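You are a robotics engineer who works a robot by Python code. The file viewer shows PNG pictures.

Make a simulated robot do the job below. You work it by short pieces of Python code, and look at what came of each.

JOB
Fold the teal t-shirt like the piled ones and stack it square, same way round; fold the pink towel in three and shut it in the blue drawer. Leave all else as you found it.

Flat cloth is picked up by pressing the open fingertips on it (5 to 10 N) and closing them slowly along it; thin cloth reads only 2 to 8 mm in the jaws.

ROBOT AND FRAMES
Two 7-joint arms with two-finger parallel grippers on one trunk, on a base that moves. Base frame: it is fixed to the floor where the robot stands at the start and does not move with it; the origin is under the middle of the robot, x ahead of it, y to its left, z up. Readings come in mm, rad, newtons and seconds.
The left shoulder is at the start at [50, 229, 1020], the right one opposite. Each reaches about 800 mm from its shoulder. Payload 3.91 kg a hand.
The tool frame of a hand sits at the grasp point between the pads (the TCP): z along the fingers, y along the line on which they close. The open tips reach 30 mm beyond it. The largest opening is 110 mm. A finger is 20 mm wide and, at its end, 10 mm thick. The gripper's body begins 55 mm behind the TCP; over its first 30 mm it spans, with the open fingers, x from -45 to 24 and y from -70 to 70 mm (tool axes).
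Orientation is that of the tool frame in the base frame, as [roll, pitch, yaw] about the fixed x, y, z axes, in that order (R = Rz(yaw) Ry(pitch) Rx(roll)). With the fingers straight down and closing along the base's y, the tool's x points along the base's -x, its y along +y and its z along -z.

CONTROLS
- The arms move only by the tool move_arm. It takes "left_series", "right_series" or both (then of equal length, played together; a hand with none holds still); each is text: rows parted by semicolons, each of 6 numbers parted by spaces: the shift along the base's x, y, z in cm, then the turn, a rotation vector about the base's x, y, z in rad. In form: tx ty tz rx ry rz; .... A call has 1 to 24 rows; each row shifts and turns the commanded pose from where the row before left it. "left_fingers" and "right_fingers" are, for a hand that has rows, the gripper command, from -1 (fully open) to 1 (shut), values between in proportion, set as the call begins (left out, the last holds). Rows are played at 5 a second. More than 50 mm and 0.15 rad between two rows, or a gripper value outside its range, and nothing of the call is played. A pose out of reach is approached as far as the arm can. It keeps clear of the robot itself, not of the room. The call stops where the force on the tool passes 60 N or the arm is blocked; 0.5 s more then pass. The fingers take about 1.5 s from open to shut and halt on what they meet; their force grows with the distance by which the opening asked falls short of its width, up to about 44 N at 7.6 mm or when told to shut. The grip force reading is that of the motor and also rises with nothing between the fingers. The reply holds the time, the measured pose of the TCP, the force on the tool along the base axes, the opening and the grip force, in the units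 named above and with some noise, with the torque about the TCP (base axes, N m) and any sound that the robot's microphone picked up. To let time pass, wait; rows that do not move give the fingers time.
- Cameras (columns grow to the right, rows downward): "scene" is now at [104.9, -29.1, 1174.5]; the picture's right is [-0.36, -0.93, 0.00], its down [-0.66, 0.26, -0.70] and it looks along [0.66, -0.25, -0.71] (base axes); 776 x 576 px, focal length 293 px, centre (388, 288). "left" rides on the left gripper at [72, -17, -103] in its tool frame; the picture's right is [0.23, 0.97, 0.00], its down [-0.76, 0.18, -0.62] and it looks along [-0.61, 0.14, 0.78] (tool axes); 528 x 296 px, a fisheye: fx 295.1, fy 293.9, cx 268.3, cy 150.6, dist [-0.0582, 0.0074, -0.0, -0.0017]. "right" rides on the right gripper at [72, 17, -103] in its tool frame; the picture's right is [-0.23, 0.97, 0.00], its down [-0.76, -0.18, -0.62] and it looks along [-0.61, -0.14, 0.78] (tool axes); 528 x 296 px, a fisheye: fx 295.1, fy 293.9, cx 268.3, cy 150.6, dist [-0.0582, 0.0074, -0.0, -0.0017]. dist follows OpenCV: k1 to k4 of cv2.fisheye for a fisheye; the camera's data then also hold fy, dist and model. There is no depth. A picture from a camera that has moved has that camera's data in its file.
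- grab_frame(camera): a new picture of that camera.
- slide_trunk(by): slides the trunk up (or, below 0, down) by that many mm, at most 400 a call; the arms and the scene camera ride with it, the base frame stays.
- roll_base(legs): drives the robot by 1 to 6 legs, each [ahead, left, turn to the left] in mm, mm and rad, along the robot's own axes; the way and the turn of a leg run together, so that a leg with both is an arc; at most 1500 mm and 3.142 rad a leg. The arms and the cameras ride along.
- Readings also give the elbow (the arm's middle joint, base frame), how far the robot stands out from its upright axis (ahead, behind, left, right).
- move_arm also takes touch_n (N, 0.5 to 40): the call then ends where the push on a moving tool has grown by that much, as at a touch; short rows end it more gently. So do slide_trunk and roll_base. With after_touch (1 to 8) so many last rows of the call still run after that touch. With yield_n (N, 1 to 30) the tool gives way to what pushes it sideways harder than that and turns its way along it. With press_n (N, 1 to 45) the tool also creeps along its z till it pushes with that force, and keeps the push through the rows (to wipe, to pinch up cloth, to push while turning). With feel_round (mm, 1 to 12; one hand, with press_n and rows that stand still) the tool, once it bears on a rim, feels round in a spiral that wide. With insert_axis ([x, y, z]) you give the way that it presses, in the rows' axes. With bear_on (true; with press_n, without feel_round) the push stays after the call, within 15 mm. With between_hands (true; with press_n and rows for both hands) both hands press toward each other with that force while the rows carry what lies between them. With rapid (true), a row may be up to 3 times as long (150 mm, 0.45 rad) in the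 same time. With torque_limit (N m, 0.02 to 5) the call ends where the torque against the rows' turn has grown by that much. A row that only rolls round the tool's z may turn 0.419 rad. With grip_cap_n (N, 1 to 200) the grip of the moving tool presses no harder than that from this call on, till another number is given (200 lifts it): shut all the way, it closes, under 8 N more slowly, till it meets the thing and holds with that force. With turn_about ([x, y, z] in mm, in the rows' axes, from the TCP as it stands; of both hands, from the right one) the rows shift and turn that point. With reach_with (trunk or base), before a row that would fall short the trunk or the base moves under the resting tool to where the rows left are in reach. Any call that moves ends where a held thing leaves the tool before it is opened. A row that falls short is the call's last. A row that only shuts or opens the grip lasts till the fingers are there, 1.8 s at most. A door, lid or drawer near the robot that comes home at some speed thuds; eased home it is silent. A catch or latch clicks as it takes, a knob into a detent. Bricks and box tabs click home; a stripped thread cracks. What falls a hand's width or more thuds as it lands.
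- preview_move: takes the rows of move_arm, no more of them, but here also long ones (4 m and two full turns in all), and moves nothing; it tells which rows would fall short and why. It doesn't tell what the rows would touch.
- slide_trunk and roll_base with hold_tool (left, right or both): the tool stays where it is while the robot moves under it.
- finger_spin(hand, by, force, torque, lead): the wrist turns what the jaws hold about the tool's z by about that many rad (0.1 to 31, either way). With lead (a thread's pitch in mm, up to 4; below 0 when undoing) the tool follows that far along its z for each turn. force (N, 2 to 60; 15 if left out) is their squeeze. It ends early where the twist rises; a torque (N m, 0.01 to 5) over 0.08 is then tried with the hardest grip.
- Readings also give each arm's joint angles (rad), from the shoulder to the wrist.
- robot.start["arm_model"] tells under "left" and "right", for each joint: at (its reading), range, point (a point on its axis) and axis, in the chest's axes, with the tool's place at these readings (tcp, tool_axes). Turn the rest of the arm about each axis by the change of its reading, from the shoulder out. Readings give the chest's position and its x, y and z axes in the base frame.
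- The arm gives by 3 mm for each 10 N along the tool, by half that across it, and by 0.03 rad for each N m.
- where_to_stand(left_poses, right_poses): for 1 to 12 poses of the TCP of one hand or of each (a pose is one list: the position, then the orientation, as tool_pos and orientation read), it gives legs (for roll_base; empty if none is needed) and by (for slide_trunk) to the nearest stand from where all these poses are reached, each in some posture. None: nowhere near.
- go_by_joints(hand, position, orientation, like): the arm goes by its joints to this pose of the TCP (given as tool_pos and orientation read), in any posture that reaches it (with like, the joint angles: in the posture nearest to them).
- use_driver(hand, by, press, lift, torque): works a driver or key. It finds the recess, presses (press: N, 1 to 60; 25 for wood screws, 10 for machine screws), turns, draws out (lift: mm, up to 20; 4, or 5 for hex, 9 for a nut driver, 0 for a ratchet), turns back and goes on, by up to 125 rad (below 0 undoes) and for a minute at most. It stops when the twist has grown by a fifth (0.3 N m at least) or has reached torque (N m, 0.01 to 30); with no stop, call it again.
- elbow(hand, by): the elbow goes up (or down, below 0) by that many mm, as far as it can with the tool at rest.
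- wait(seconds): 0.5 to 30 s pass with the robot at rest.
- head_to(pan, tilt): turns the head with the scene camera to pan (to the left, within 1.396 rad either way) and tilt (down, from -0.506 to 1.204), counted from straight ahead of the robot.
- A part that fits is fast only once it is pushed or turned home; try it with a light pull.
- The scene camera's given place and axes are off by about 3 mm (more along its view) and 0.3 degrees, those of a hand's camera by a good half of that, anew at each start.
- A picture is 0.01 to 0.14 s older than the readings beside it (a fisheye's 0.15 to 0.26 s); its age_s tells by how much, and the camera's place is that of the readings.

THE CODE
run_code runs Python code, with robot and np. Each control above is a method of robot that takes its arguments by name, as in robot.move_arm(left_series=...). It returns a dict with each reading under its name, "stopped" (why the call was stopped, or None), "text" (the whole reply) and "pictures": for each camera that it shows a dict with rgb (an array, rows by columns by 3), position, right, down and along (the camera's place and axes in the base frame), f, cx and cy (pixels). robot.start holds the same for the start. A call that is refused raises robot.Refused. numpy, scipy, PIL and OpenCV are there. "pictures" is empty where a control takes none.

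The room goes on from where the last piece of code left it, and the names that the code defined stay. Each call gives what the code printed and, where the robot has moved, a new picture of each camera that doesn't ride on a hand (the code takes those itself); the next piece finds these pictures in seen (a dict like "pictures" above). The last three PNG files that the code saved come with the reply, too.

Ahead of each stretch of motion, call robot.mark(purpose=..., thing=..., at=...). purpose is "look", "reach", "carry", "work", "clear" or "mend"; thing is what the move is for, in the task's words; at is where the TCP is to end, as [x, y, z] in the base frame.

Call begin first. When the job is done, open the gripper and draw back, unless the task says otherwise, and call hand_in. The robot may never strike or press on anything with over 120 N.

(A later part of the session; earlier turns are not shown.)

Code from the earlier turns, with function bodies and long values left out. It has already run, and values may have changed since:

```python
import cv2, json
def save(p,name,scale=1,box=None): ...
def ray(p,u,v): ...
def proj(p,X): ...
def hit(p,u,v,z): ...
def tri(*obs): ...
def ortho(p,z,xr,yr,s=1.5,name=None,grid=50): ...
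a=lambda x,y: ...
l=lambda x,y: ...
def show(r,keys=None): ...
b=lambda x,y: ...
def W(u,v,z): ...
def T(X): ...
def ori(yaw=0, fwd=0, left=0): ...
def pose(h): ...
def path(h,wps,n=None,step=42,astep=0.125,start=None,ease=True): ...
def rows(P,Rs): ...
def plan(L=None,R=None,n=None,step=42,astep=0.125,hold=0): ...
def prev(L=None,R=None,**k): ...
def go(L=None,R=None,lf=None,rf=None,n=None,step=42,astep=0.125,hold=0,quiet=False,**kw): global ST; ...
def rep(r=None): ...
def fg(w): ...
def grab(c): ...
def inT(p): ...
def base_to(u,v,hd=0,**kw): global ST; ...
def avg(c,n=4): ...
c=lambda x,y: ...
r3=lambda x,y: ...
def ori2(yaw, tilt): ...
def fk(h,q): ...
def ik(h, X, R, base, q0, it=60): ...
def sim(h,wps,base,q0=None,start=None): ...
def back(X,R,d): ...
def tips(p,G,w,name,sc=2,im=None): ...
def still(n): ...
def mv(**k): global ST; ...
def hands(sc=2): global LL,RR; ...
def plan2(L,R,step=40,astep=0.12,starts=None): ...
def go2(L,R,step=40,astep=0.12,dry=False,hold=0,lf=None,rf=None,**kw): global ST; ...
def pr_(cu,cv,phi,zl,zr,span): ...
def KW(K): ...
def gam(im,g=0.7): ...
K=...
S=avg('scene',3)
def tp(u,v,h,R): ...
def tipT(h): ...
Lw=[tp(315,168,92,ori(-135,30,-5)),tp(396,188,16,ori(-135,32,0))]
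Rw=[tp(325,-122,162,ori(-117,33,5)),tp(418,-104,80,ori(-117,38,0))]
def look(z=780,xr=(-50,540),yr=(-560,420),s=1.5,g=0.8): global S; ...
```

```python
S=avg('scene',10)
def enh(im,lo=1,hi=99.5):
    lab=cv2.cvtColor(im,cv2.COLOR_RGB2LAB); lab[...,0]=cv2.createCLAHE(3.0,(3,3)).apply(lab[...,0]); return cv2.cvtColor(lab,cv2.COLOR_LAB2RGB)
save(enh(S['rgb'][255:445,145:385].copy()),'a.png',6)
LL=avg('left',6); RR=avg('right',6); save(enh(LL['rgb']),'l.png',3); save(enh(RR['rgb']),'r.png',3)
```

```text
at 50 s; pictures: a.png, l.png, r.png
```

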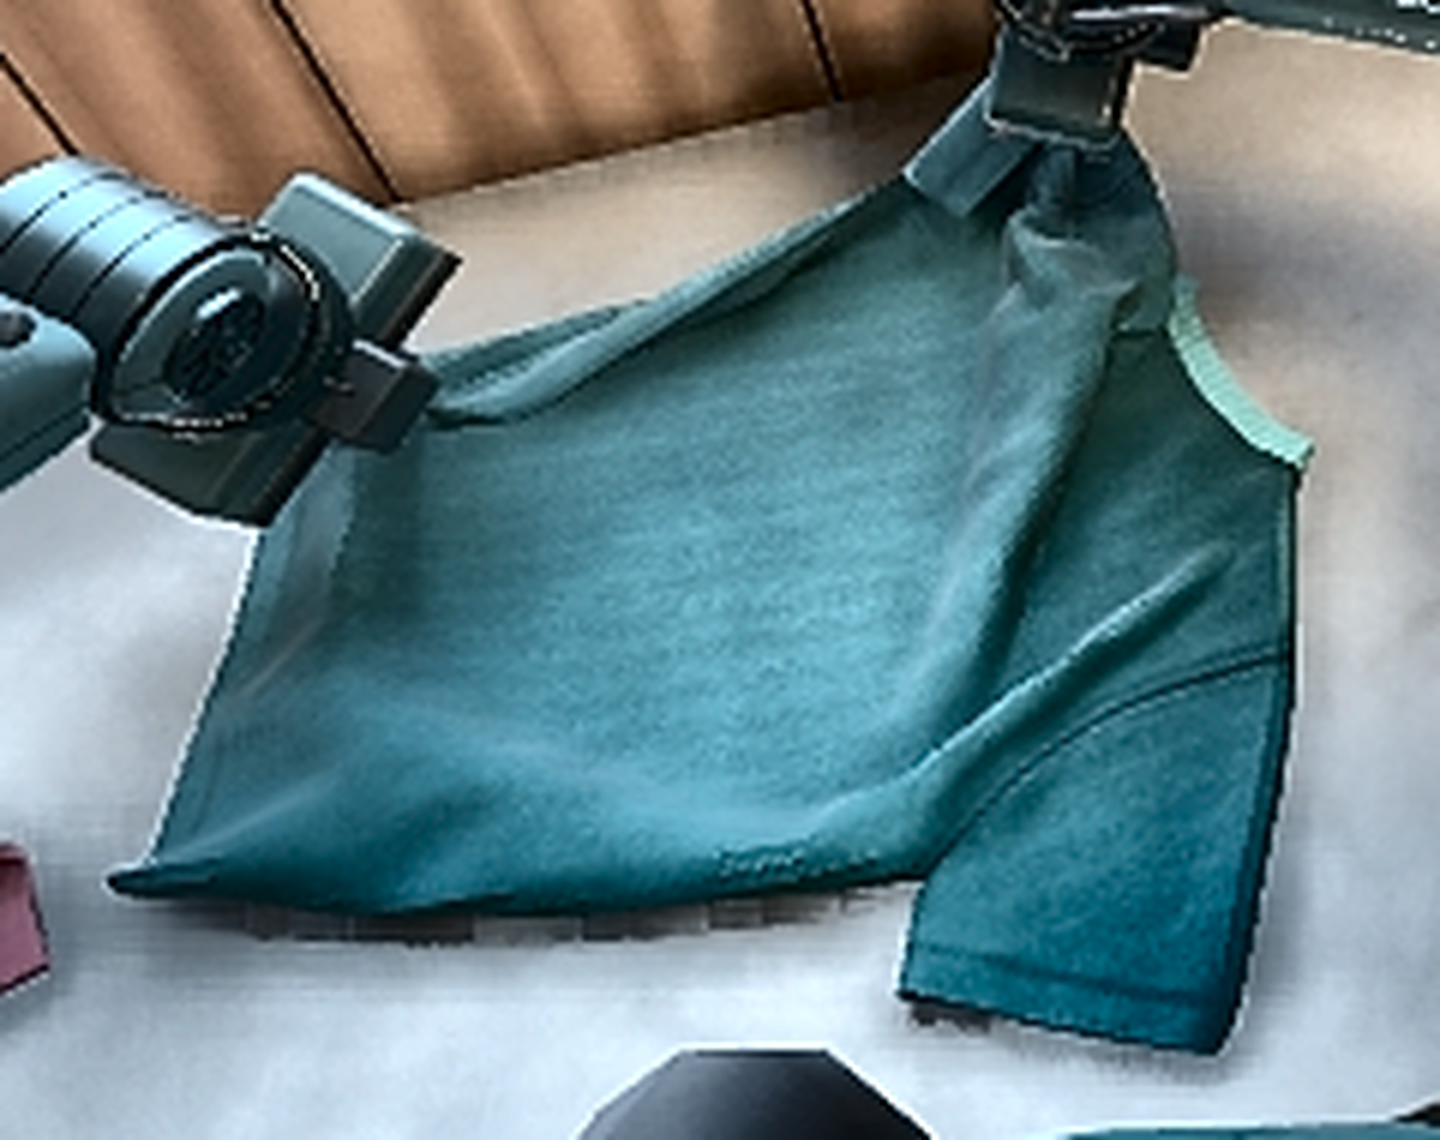

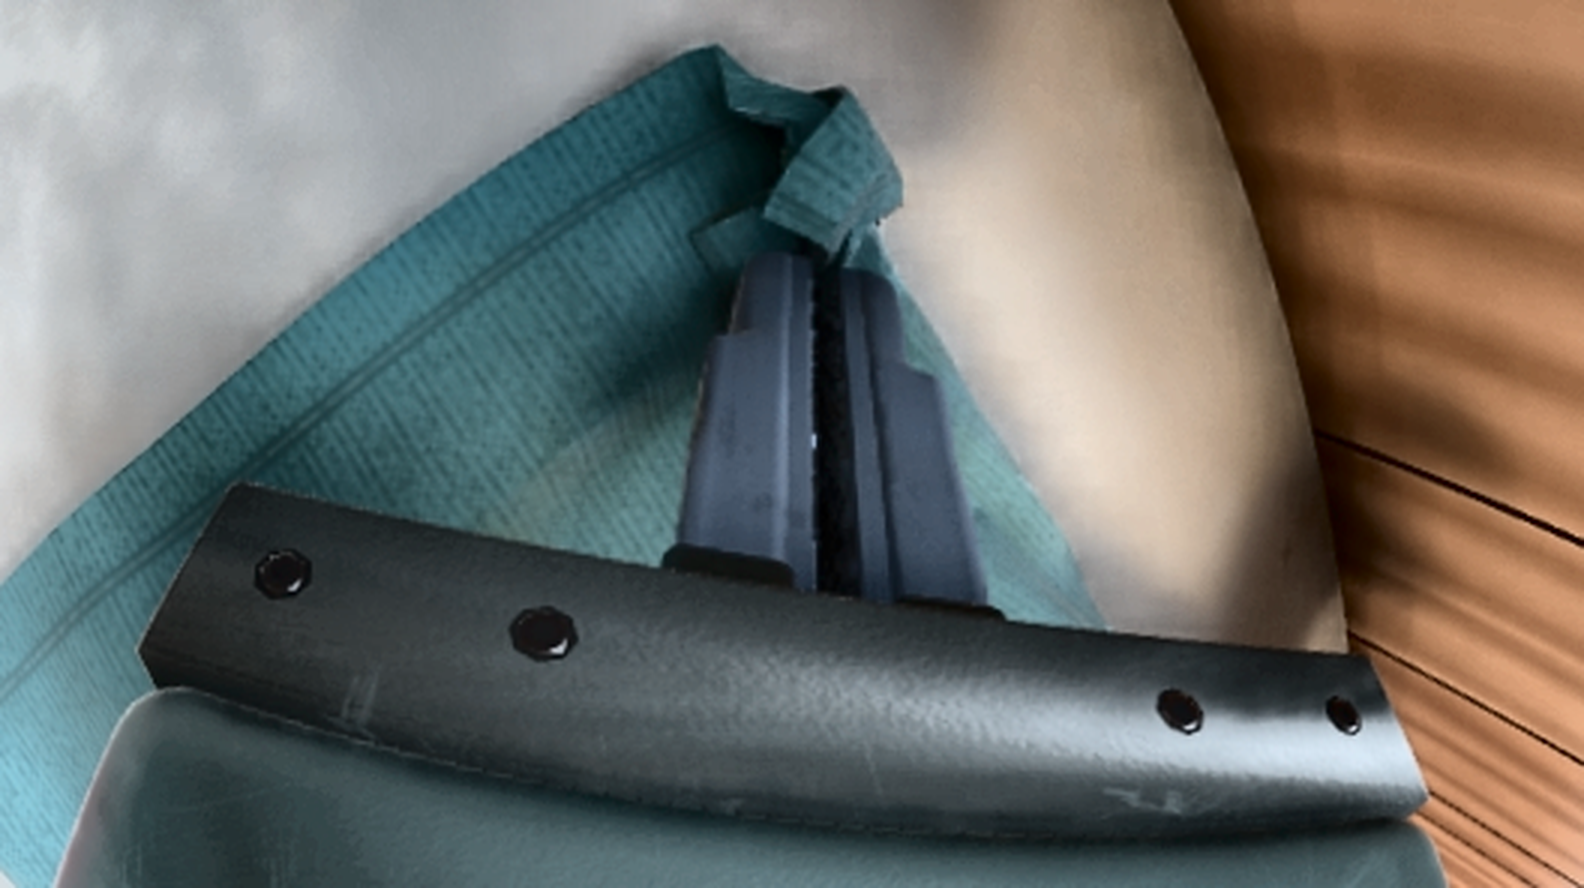

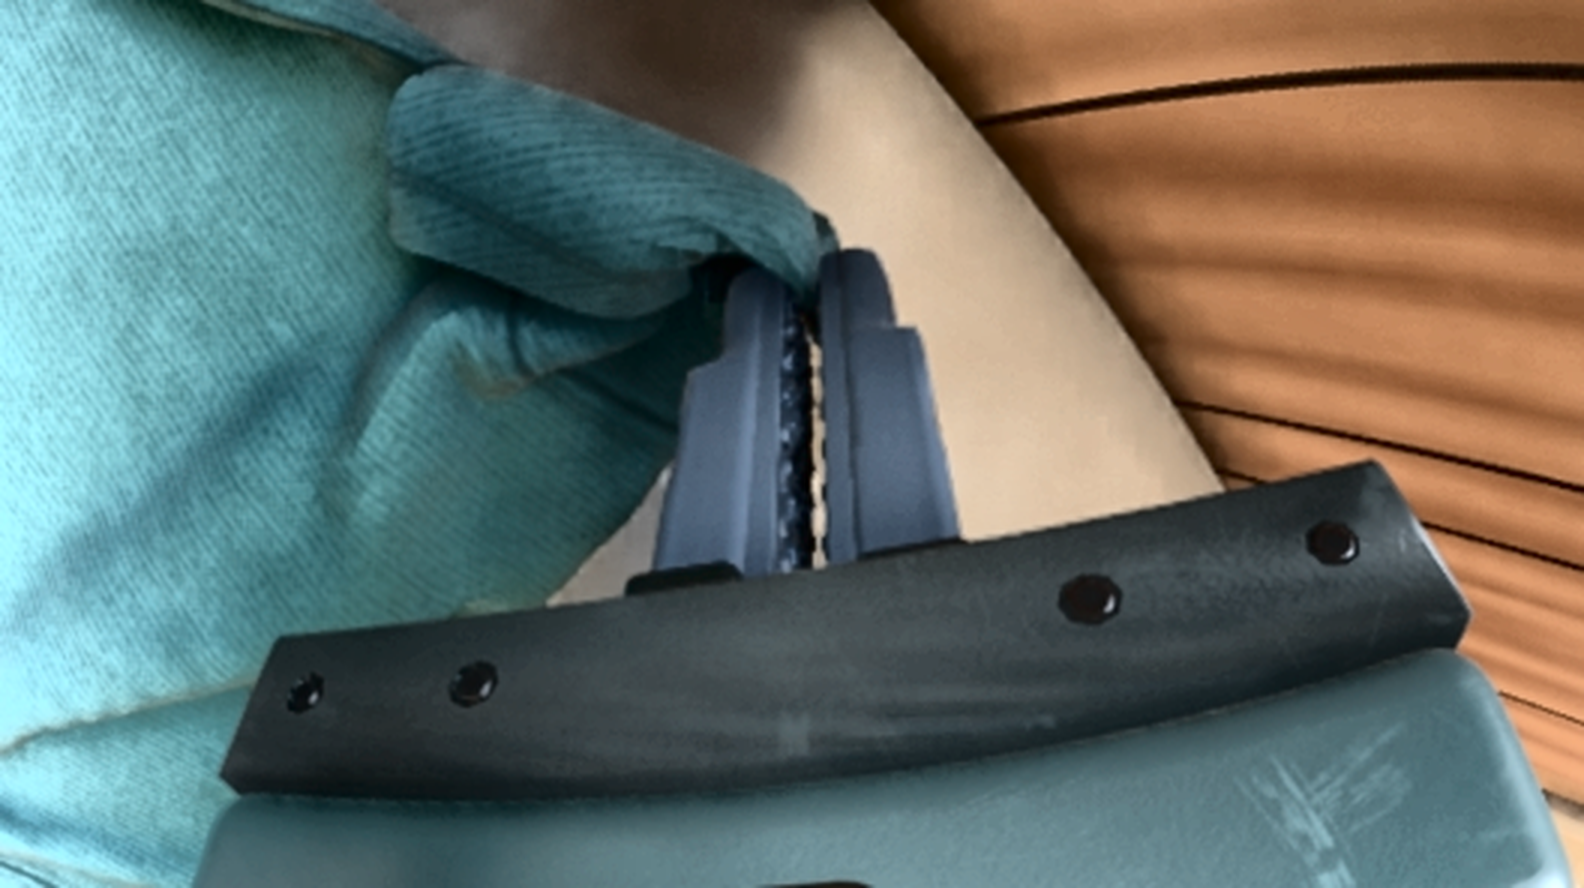

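```python
Lw=[tp(380,226,16,ori(-135,30,0))]
Rw=[tp(455,-60,38,ori(-117,45,15))]
r=go2(Lw,Rw,step=14,astep=0.07,hold=2)
hands(); look()
```

```text
rows 7 span 298.0 301.0
t 51.2 stopped: None
  left T [364.8 225.7 820.3] F [-0.2, -0.3, 0.6] w 3.0 g 44.0 elb [  13.  359. 1065.] q [ 1.03  0.58 -1.33  1.13  0.86 -0.9  -1.66]
  right T [434.3 -66.3 836.8] F [1.7, 2.1, 0.1] w 4.0 g 11.0 elb [  53. -254. 1056.] q [ 1.08  0.06 -1.35  0.65 -2.43  0.52 -0.24]
at 51 s; pictures: scene, h.png, o.png
```

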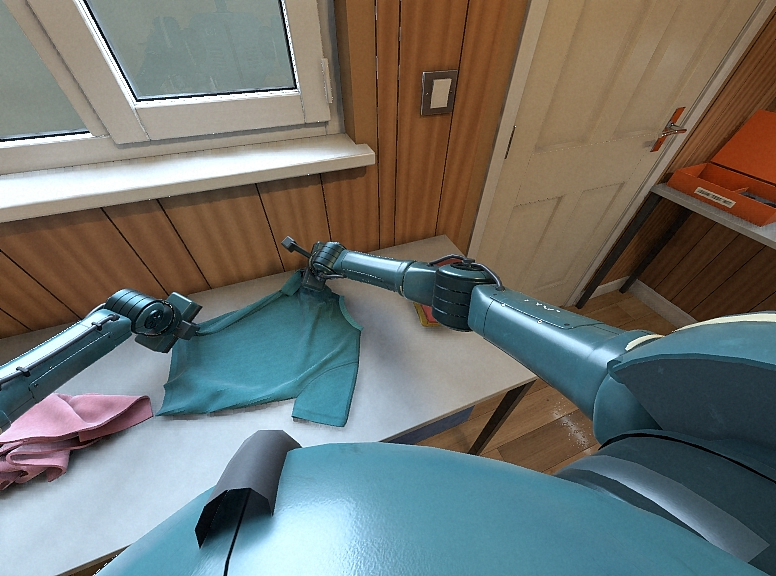

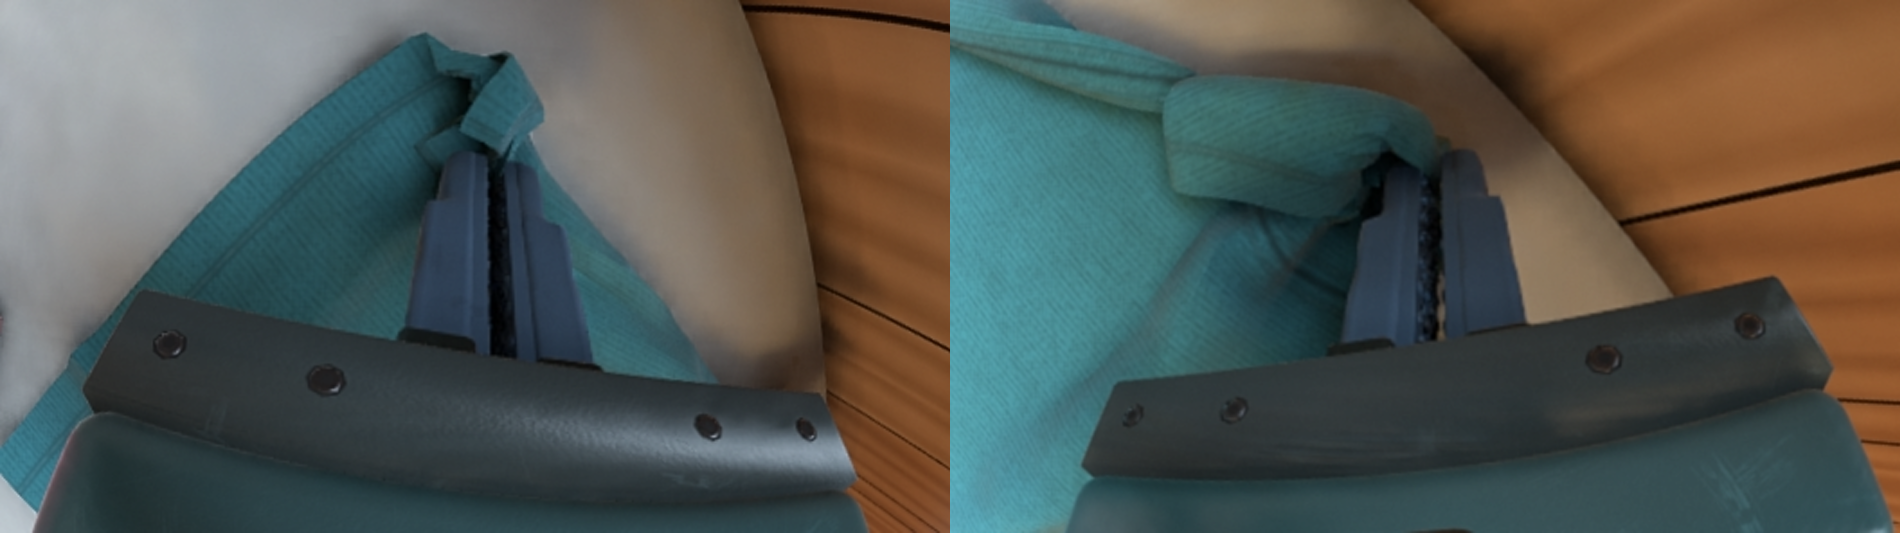

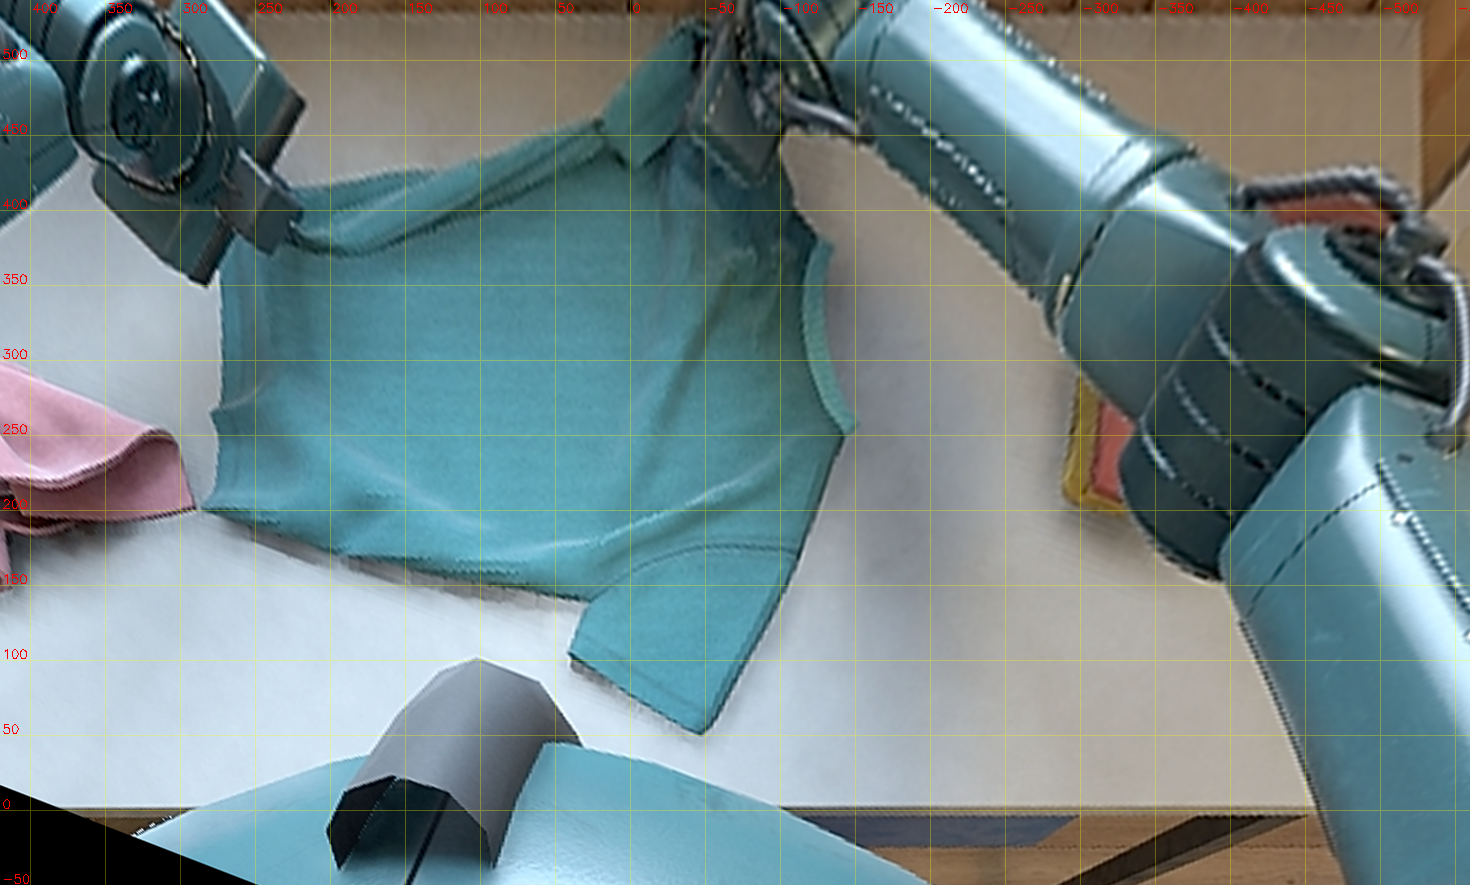

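```python
Lw=[tp(382,226,26,ori(-135,30,0)),tp(377,226,22,ori(-135,28,0)),tp(372,226,14,ori(-135,25,0)),tp(370,226,10,ori(-135,22,0))]
Rw=[tp(425,-60,88,ori(-117,40,10)),tp(375,-59,92,ori(-117,34,5)),tp(325,-58,55,ori(-117,28,0)),tp(303,-58,14,ori(-117,22,0))]
r=go2(Lw,Rw,step=18,astep=0.08,hold=2)
hands(); look()
```

```text
rows 14 span 291.0 301.0
t 54.6 stopped: None
  left T [359.  225.9 816.3] F [0.1, 0.0, 1.2] w 3.0 g 44.2 elb [  23.  346. 1069.] q [ 1.06  0.53 -1.32  1.03  1.   -1.   -1.79]
  right T [292.3 -58.3 820. ] F [0.5, 0.8, 0.9] w 4.0 g 11.0 elb [  46. -297. 1051.] q [ 1.06  0.21 -1.44  1.2  -2.39  1.22 -0.01]
at 55 s; pictures: scene, h.png, o.png
```

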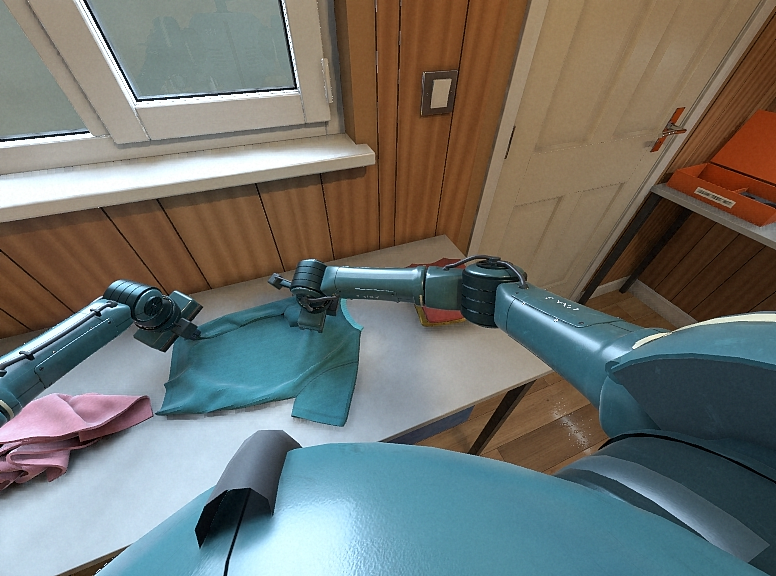

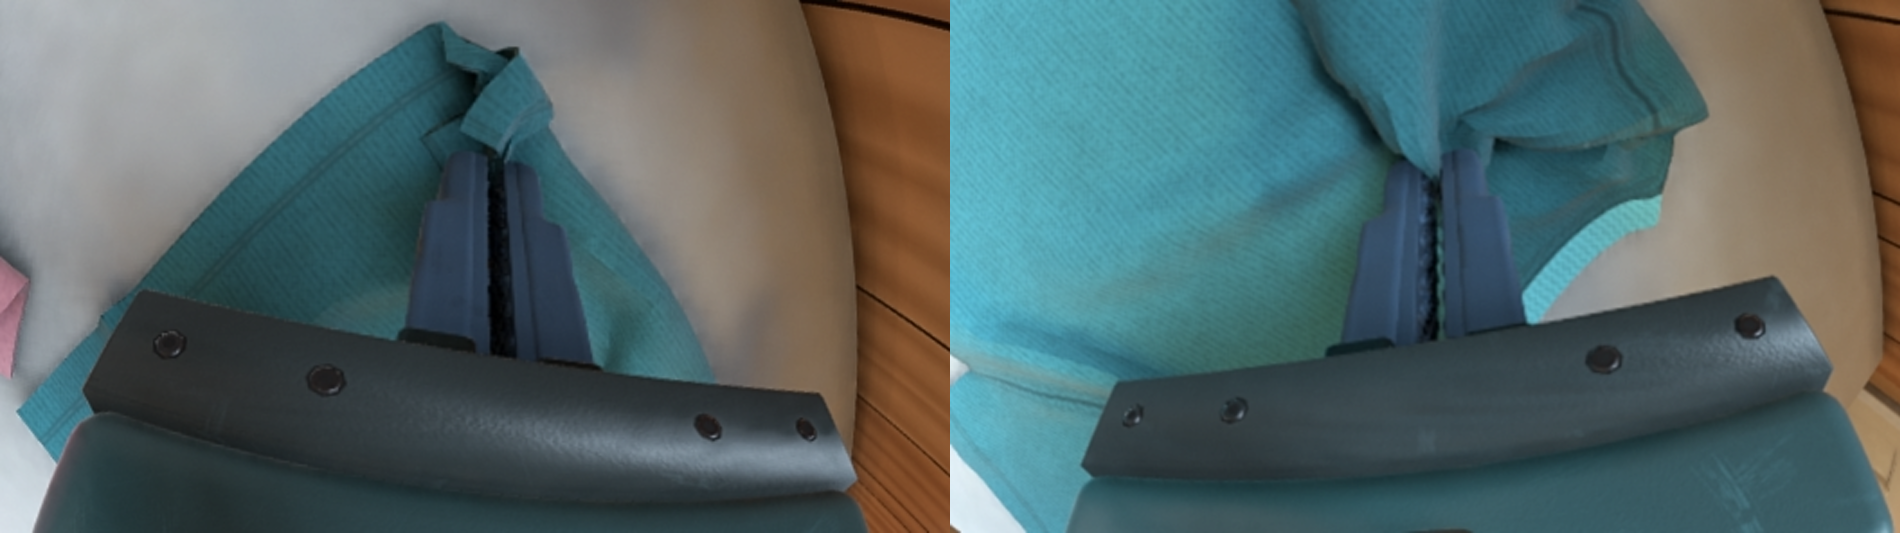

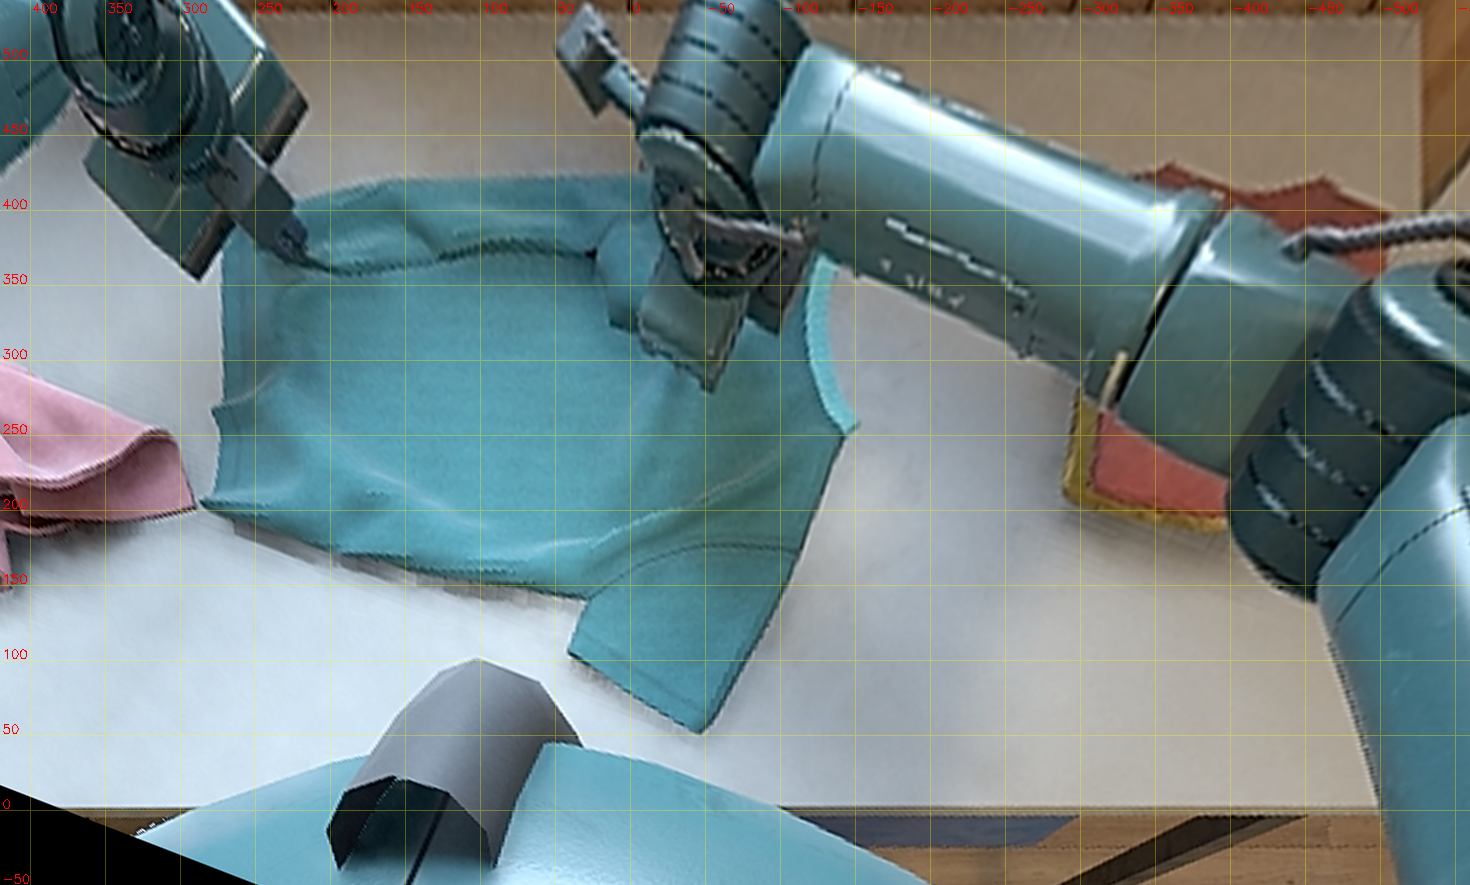

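```python
hl=lambda x,y:(x/1.8-.22,y/1.8-.22); hr=lambda x,y:((x-950)/1.8-.22,y/1.8-.22)
pl_,pr__=inT(LL),inT(RR)
def o2s(x,y,z=780,xr=(-50,540),yr=(-560,420),s=1.5,p=None): return tuple(proj(inT(p or S),[xr[1]-y/s,yr[1]-x/s,z]))
for nm,q in [('hem fold',(440,22)),('hem edge',(300,115)),('fold',(620,210)),('fold',(700,350))]: print(nm,hit(pl_,*hl(*q),786).round())
print('hem corner',tri((pl_,*hl(18,412)),(inT(S),*o2s(201,506))),'kink',tri((pl_,*hl(98,328)),(inT(S),*o2s(212,408))))
for nm,q in [('sh fold',(1707,120)),('sh fold',(1635,5)),('peak',(1661,222)),('neck',(1672,140))]: print(nm,hit(pr__,*hr(*q),786).round())
```

```text
hem fold [387. 271. 786.]
hem edge [343. 274. 786.]
fold [404. 187. 786.]
fold [409.  97. 786.]
hem corner (array([194.2, 279.1, 793.1]), [0.8, 0.8]) kink (array([256.5, 272.1, 794.6]), [1.9, 1.9])
sh fold [ 401. -120.  786.]
sh fold [398. -64. 786.]
peak [ 359. -137.  786.]
neck [ 381. -113.  786.]
at 55 s; pictures: none, as the robot has not moved
```

```python
go2([tp(360,226,12,ori(-135,20,0))],[tp(293,-58,14,ori(-117,20,0))],step=8)
robot.mark(purpose='clear',thing='teal t-shirt',at=list(W(200,-70,930)))
mv(left_series=still(3),right_series=still(3),left_fingers=fg(40),right_fingers=fg(40))
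Lw=[tp(352,228,45,ori(-135,20,0)),tp(300,262,115,ori(-115,12,-5)),tp(215,290,130,ori(-95,5,-10))]
Rw=[tp(287,-60,50,ori(-117,20,0)),tp(230,-95,120,ori(-110,10,5)),tp(140,-130,130,ori(-100,0,10))]
r=go2(Lw,Rw,step=30,hold=1)
hands(); look()
```

```text
rows 2 span 292.0 292.0
t 55.4 stopped: None
  left T [351.1 225.9 818.4] F [0.2, 0.1, 0.6] w 3.0 g 43.9 elb [  22.  349. 1070.] q [ 1.07  0.55 -1.31  1.06  1.01 -1.05 -1.79]
  right T [283.5 -57.8 819.9] F [0.8, 0.7, 1.0] w 4.0 g 11.1 elb [  46. -299. 1051.] q [ 1.06  0.21 -1.44  1.22 -2.36  1.25 -0.01]
t 57.0 stopped: None
  left T [351.3 225.9 819. ] F [0.3, -0.8, 2.8] w 39.9 g 0.0 elb [  22.  349. 1070.] q [ 1.07  0.55 -1.31  1.06  1.01 -1.05 -1.79]
  right T [283.3 -57.9 819.8] F [0.5, 0.7, -0.1] w 40.3 g 0.0 elb [  47. -298. 1051.] q [ 1.06  0.21 -1.44  1.22 -2.36  1.25 -0.01]
rows 9 span 292.0 436.0
t 59.6 stopped: None
  left T [211.7 294.6 936.3] F [-0.2, 0.0, 0.0] w 40.3 g 0.1 elb [ -71.  466. 1122.] q [ 1.04  1.06 -1.1   1.66  1.42 -1.43 -1.12]
  right T [ 139.7 -135.1  937.6] F [0.4, 0.1, 0.1] w 40.3 g 0.1 elb [   5. -433. 1091.] q [ 1.1   0.68 -1.25  1.93 -1.84  1.55 -0.23]
at 60 s; pictures: scene, h.png, o.png
```

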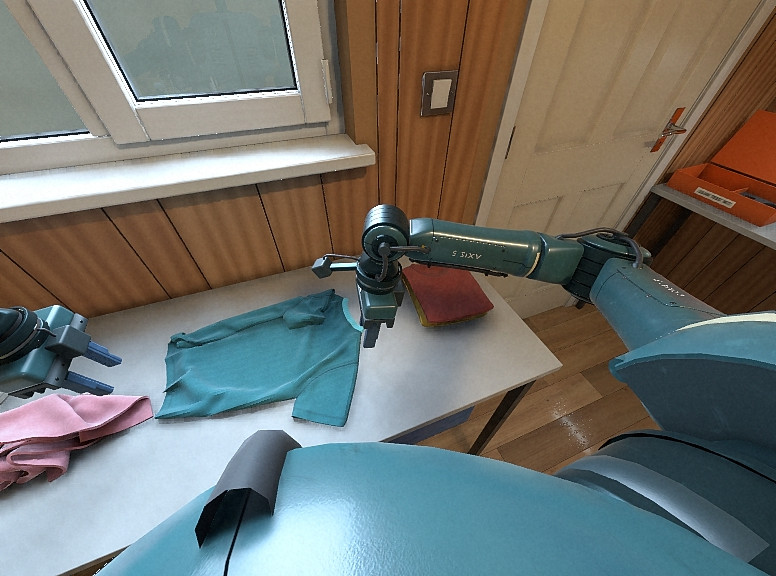

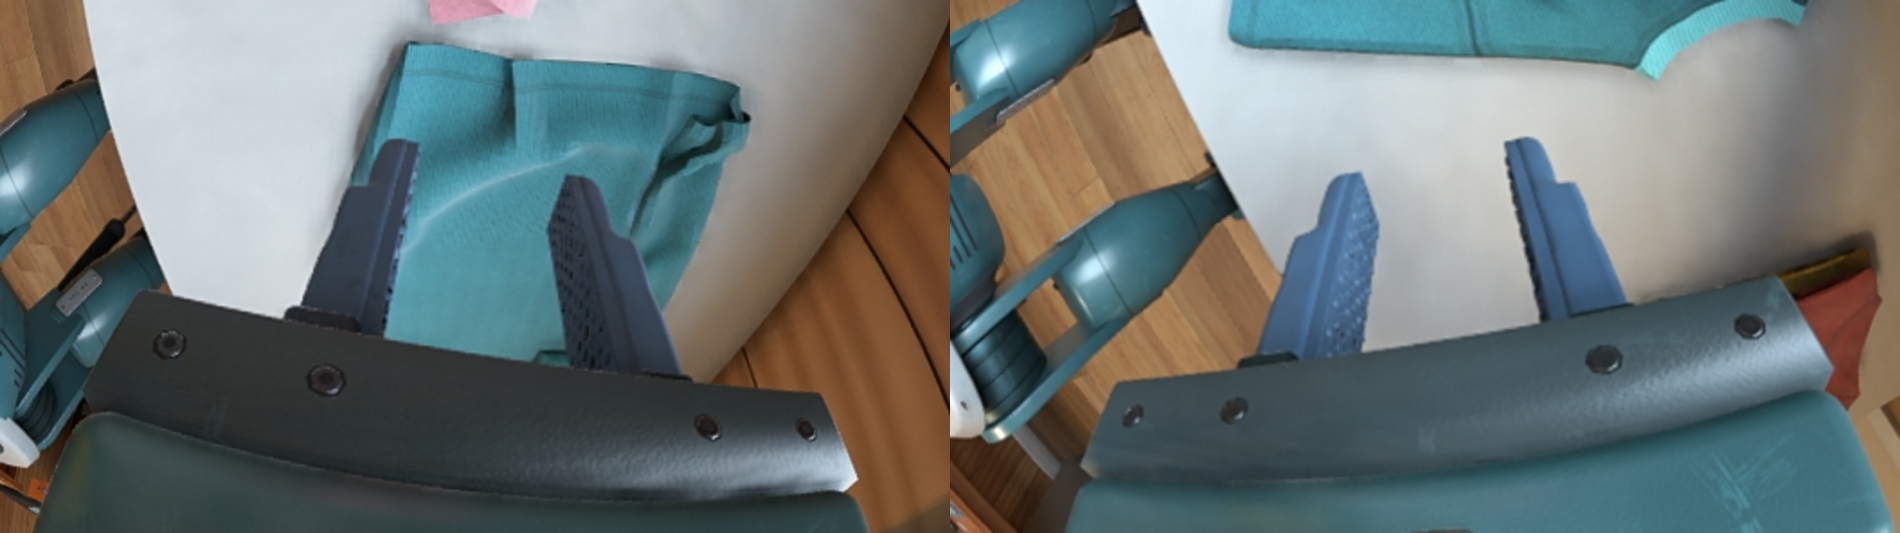

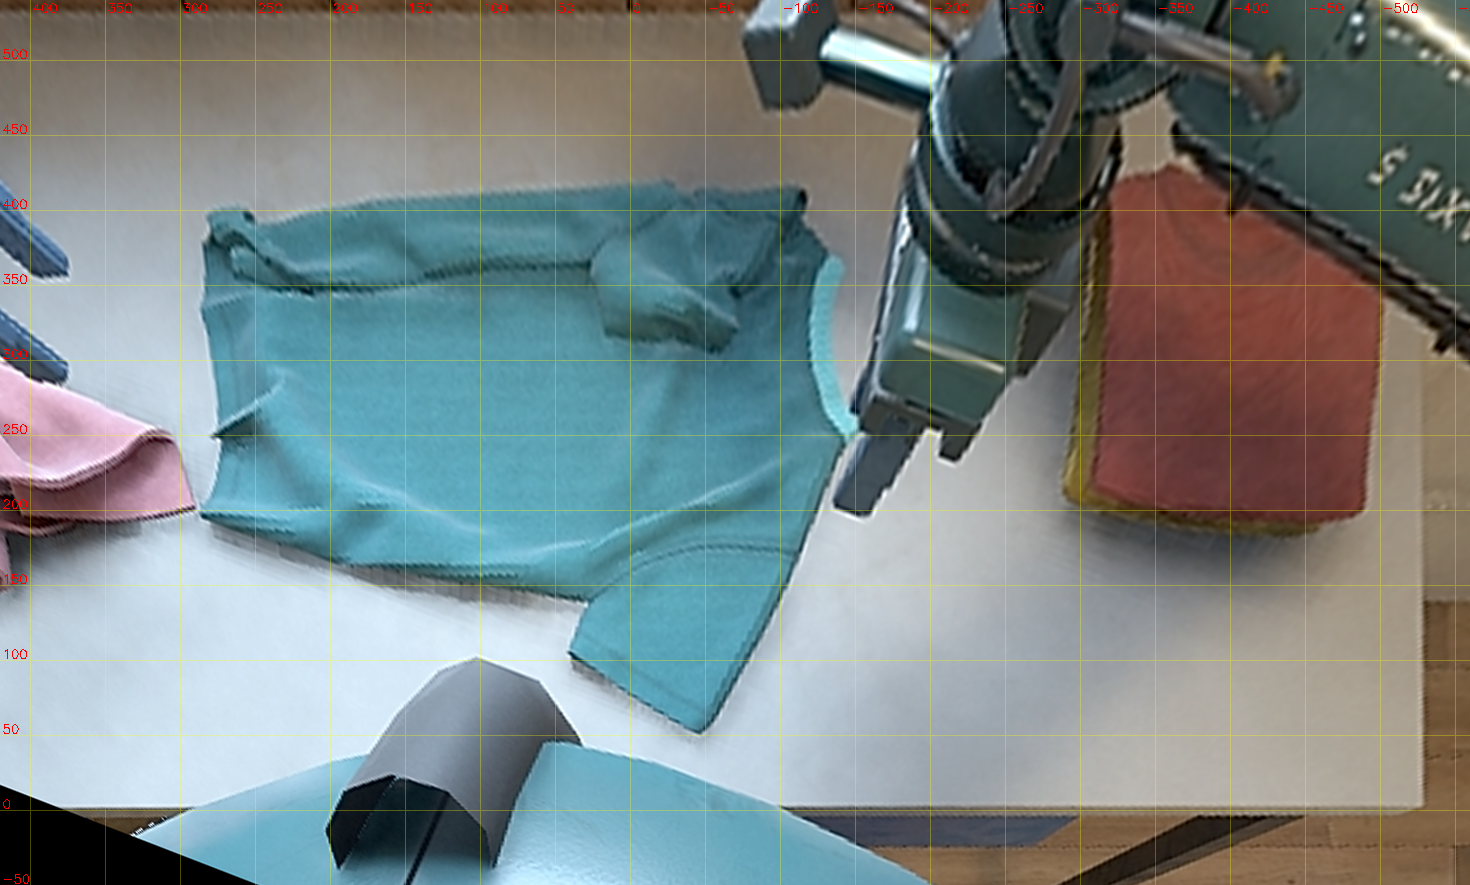

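```python
LL=avg('left',8); RR=avg('right',8)
save(enh(LL['rgb'][5:205,175:435].copy()),'l.png',5.5)
q=dict(inT(LL)); q['rgb']=gam(LL['rgb']); ortho(q,784,(120,440),(60,330),3.5,'o.png',20);
q=dict(inT(RR)); q['rgb']=gam(RR['rgb']); ortho(q,781,(0,420),(-200,0),2.5,'r.png',20);
```

```text
at 60 s; pictures: l.png, o.png, r.png
```

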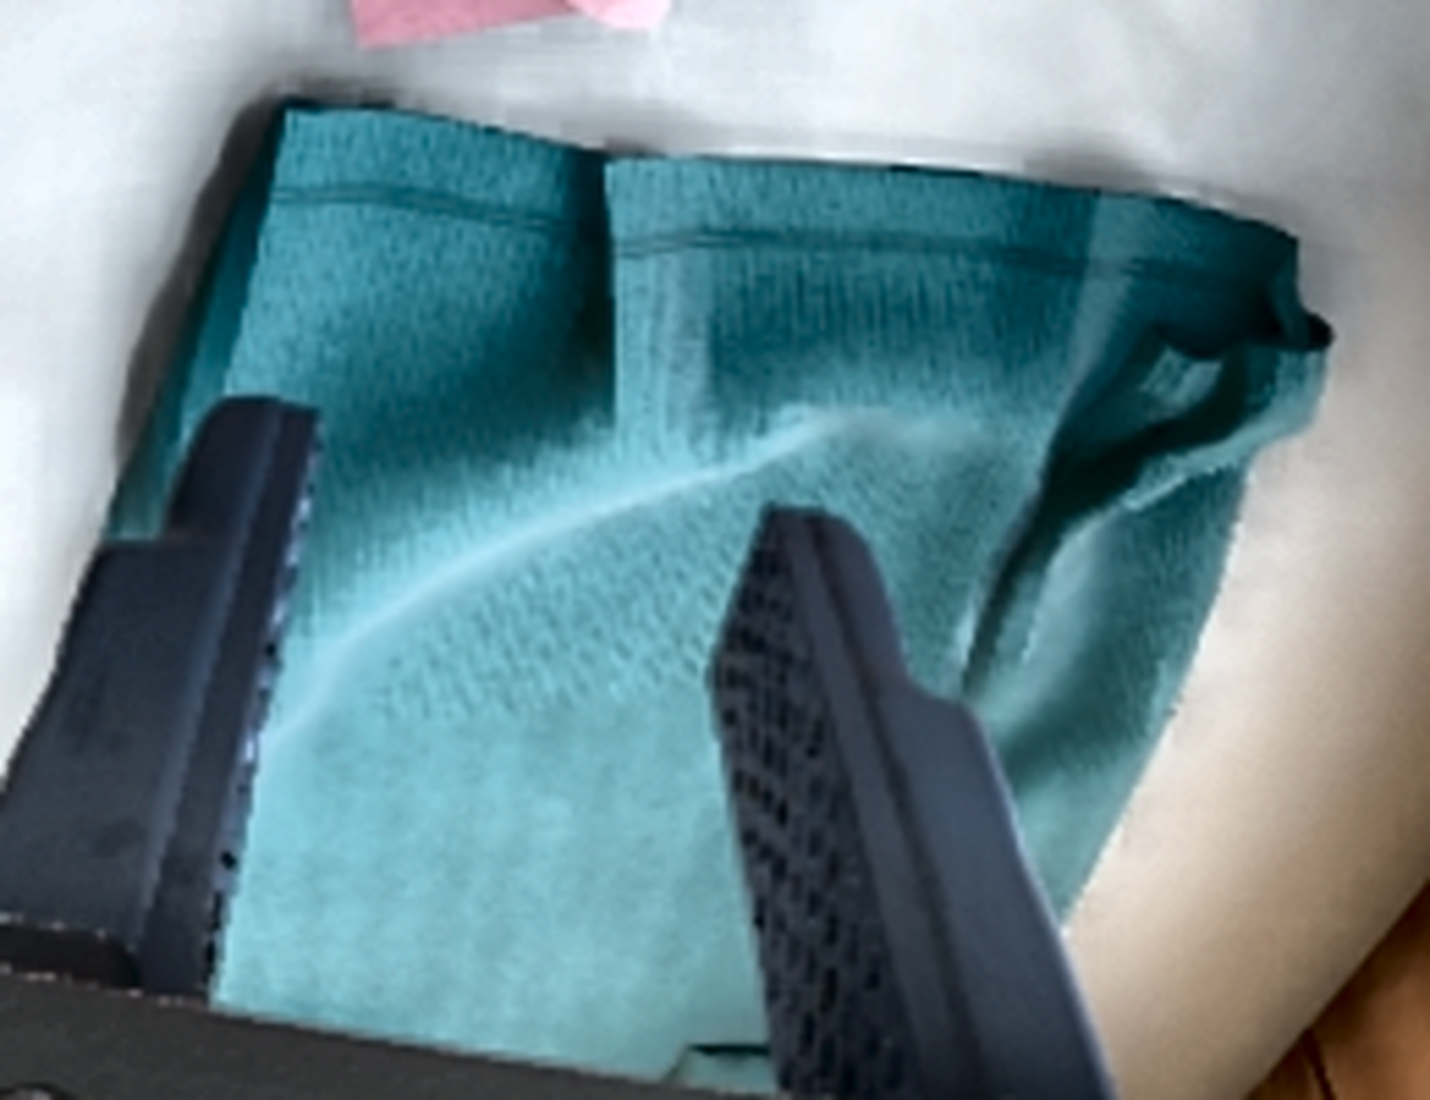

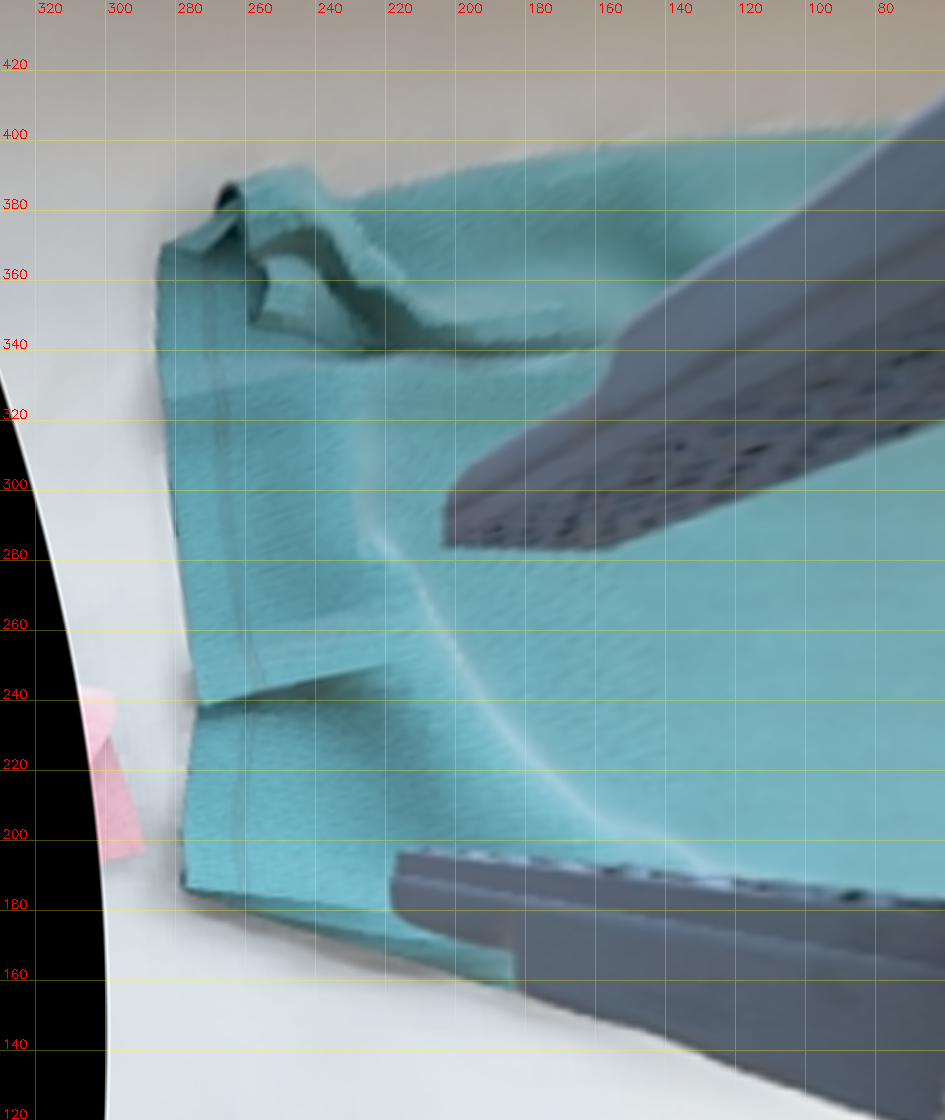

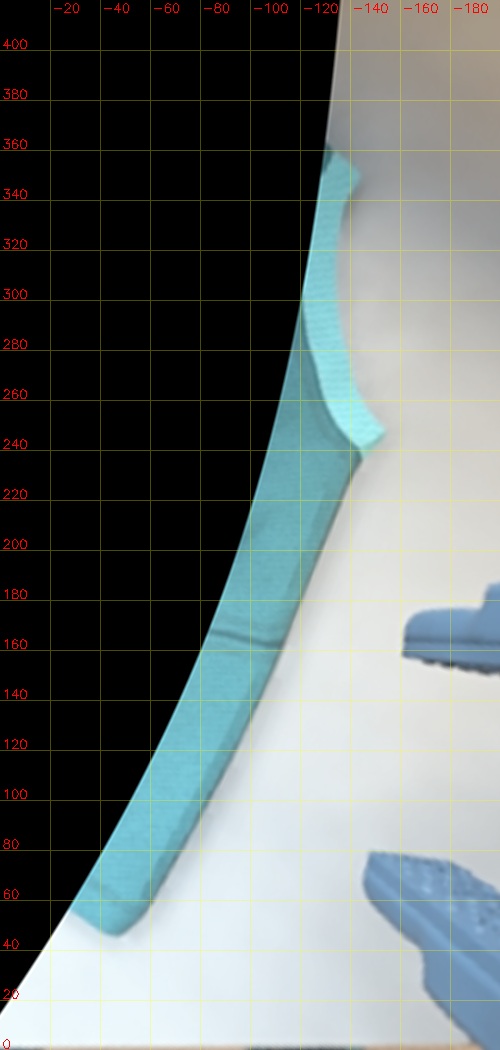

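```python
robot.mark(purpose='reach',thing='teal t-shirt',at=list(W(81,-40,810)))
base_to(-200,65)
GL=tp(204,259,0,ori2(-105,22)); GR=tp(81,-40,0,ori2(-122,0))
r=go2([tp(220,290,70,ori2(-102,20)),(back(*GL,30),GL[1])],[tp(110,-42,80,ori2(-115,0)),(back(*GR,30),GR[1])],lf=fg(34),rf=fg(34),step=30,hold=1)
hands(); tips(LL,GL,34,'l.png',3); tips(RR,GR,34,'r.png',3); import os; os.remove('h.png')
```

```text
base [-208.3   52.6    0. ] 0.001 [540.0, 300.0, 560.0, 480.0]
t 65.9 stopped: stopped in leg 1: the robot was blocked (no touch is felt); the commanded pose is now the measured one
  left T [275.1 373.9 936.1] F [-0.1, 0.1, 0.1] w 40.3 g 0.0 elb [  -9.  544. 1122.] q [ 1.04  1.06 -1.1   1.66  1.42 -1.43 -1.12]
  right T [205.5 -56.2 937.5] F [0.2, 0.0, 0.0] w 40.3 g 0.1 elb [  72. -356. 1091.] q [ 1.1   0.68 -1.25  1.93 -1.84  1.55 -0.23]
rows 7 span 345.0 436.0
t 68.3 stopped: None
  left T [211.1 280.4 834.1] F [-0.1, 0.3, 0.1] w 34.0 g 0.0 elb [  -9.  522. 1069.] q [ 0.81  0.94 -1.16  1.68  1.49 -1.26 -1.24]
  right T [ 81.3 -40.1 838.2] F [-0.1, -0.1, -0.2] w 34.0 g 0.1 elb [  44. -339. 1028.] q [ 0.86  0.62 -1.48  2.16 -2.23  1.61  0.49]
at 68 s; pictures: scene, l.png, r.png
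```

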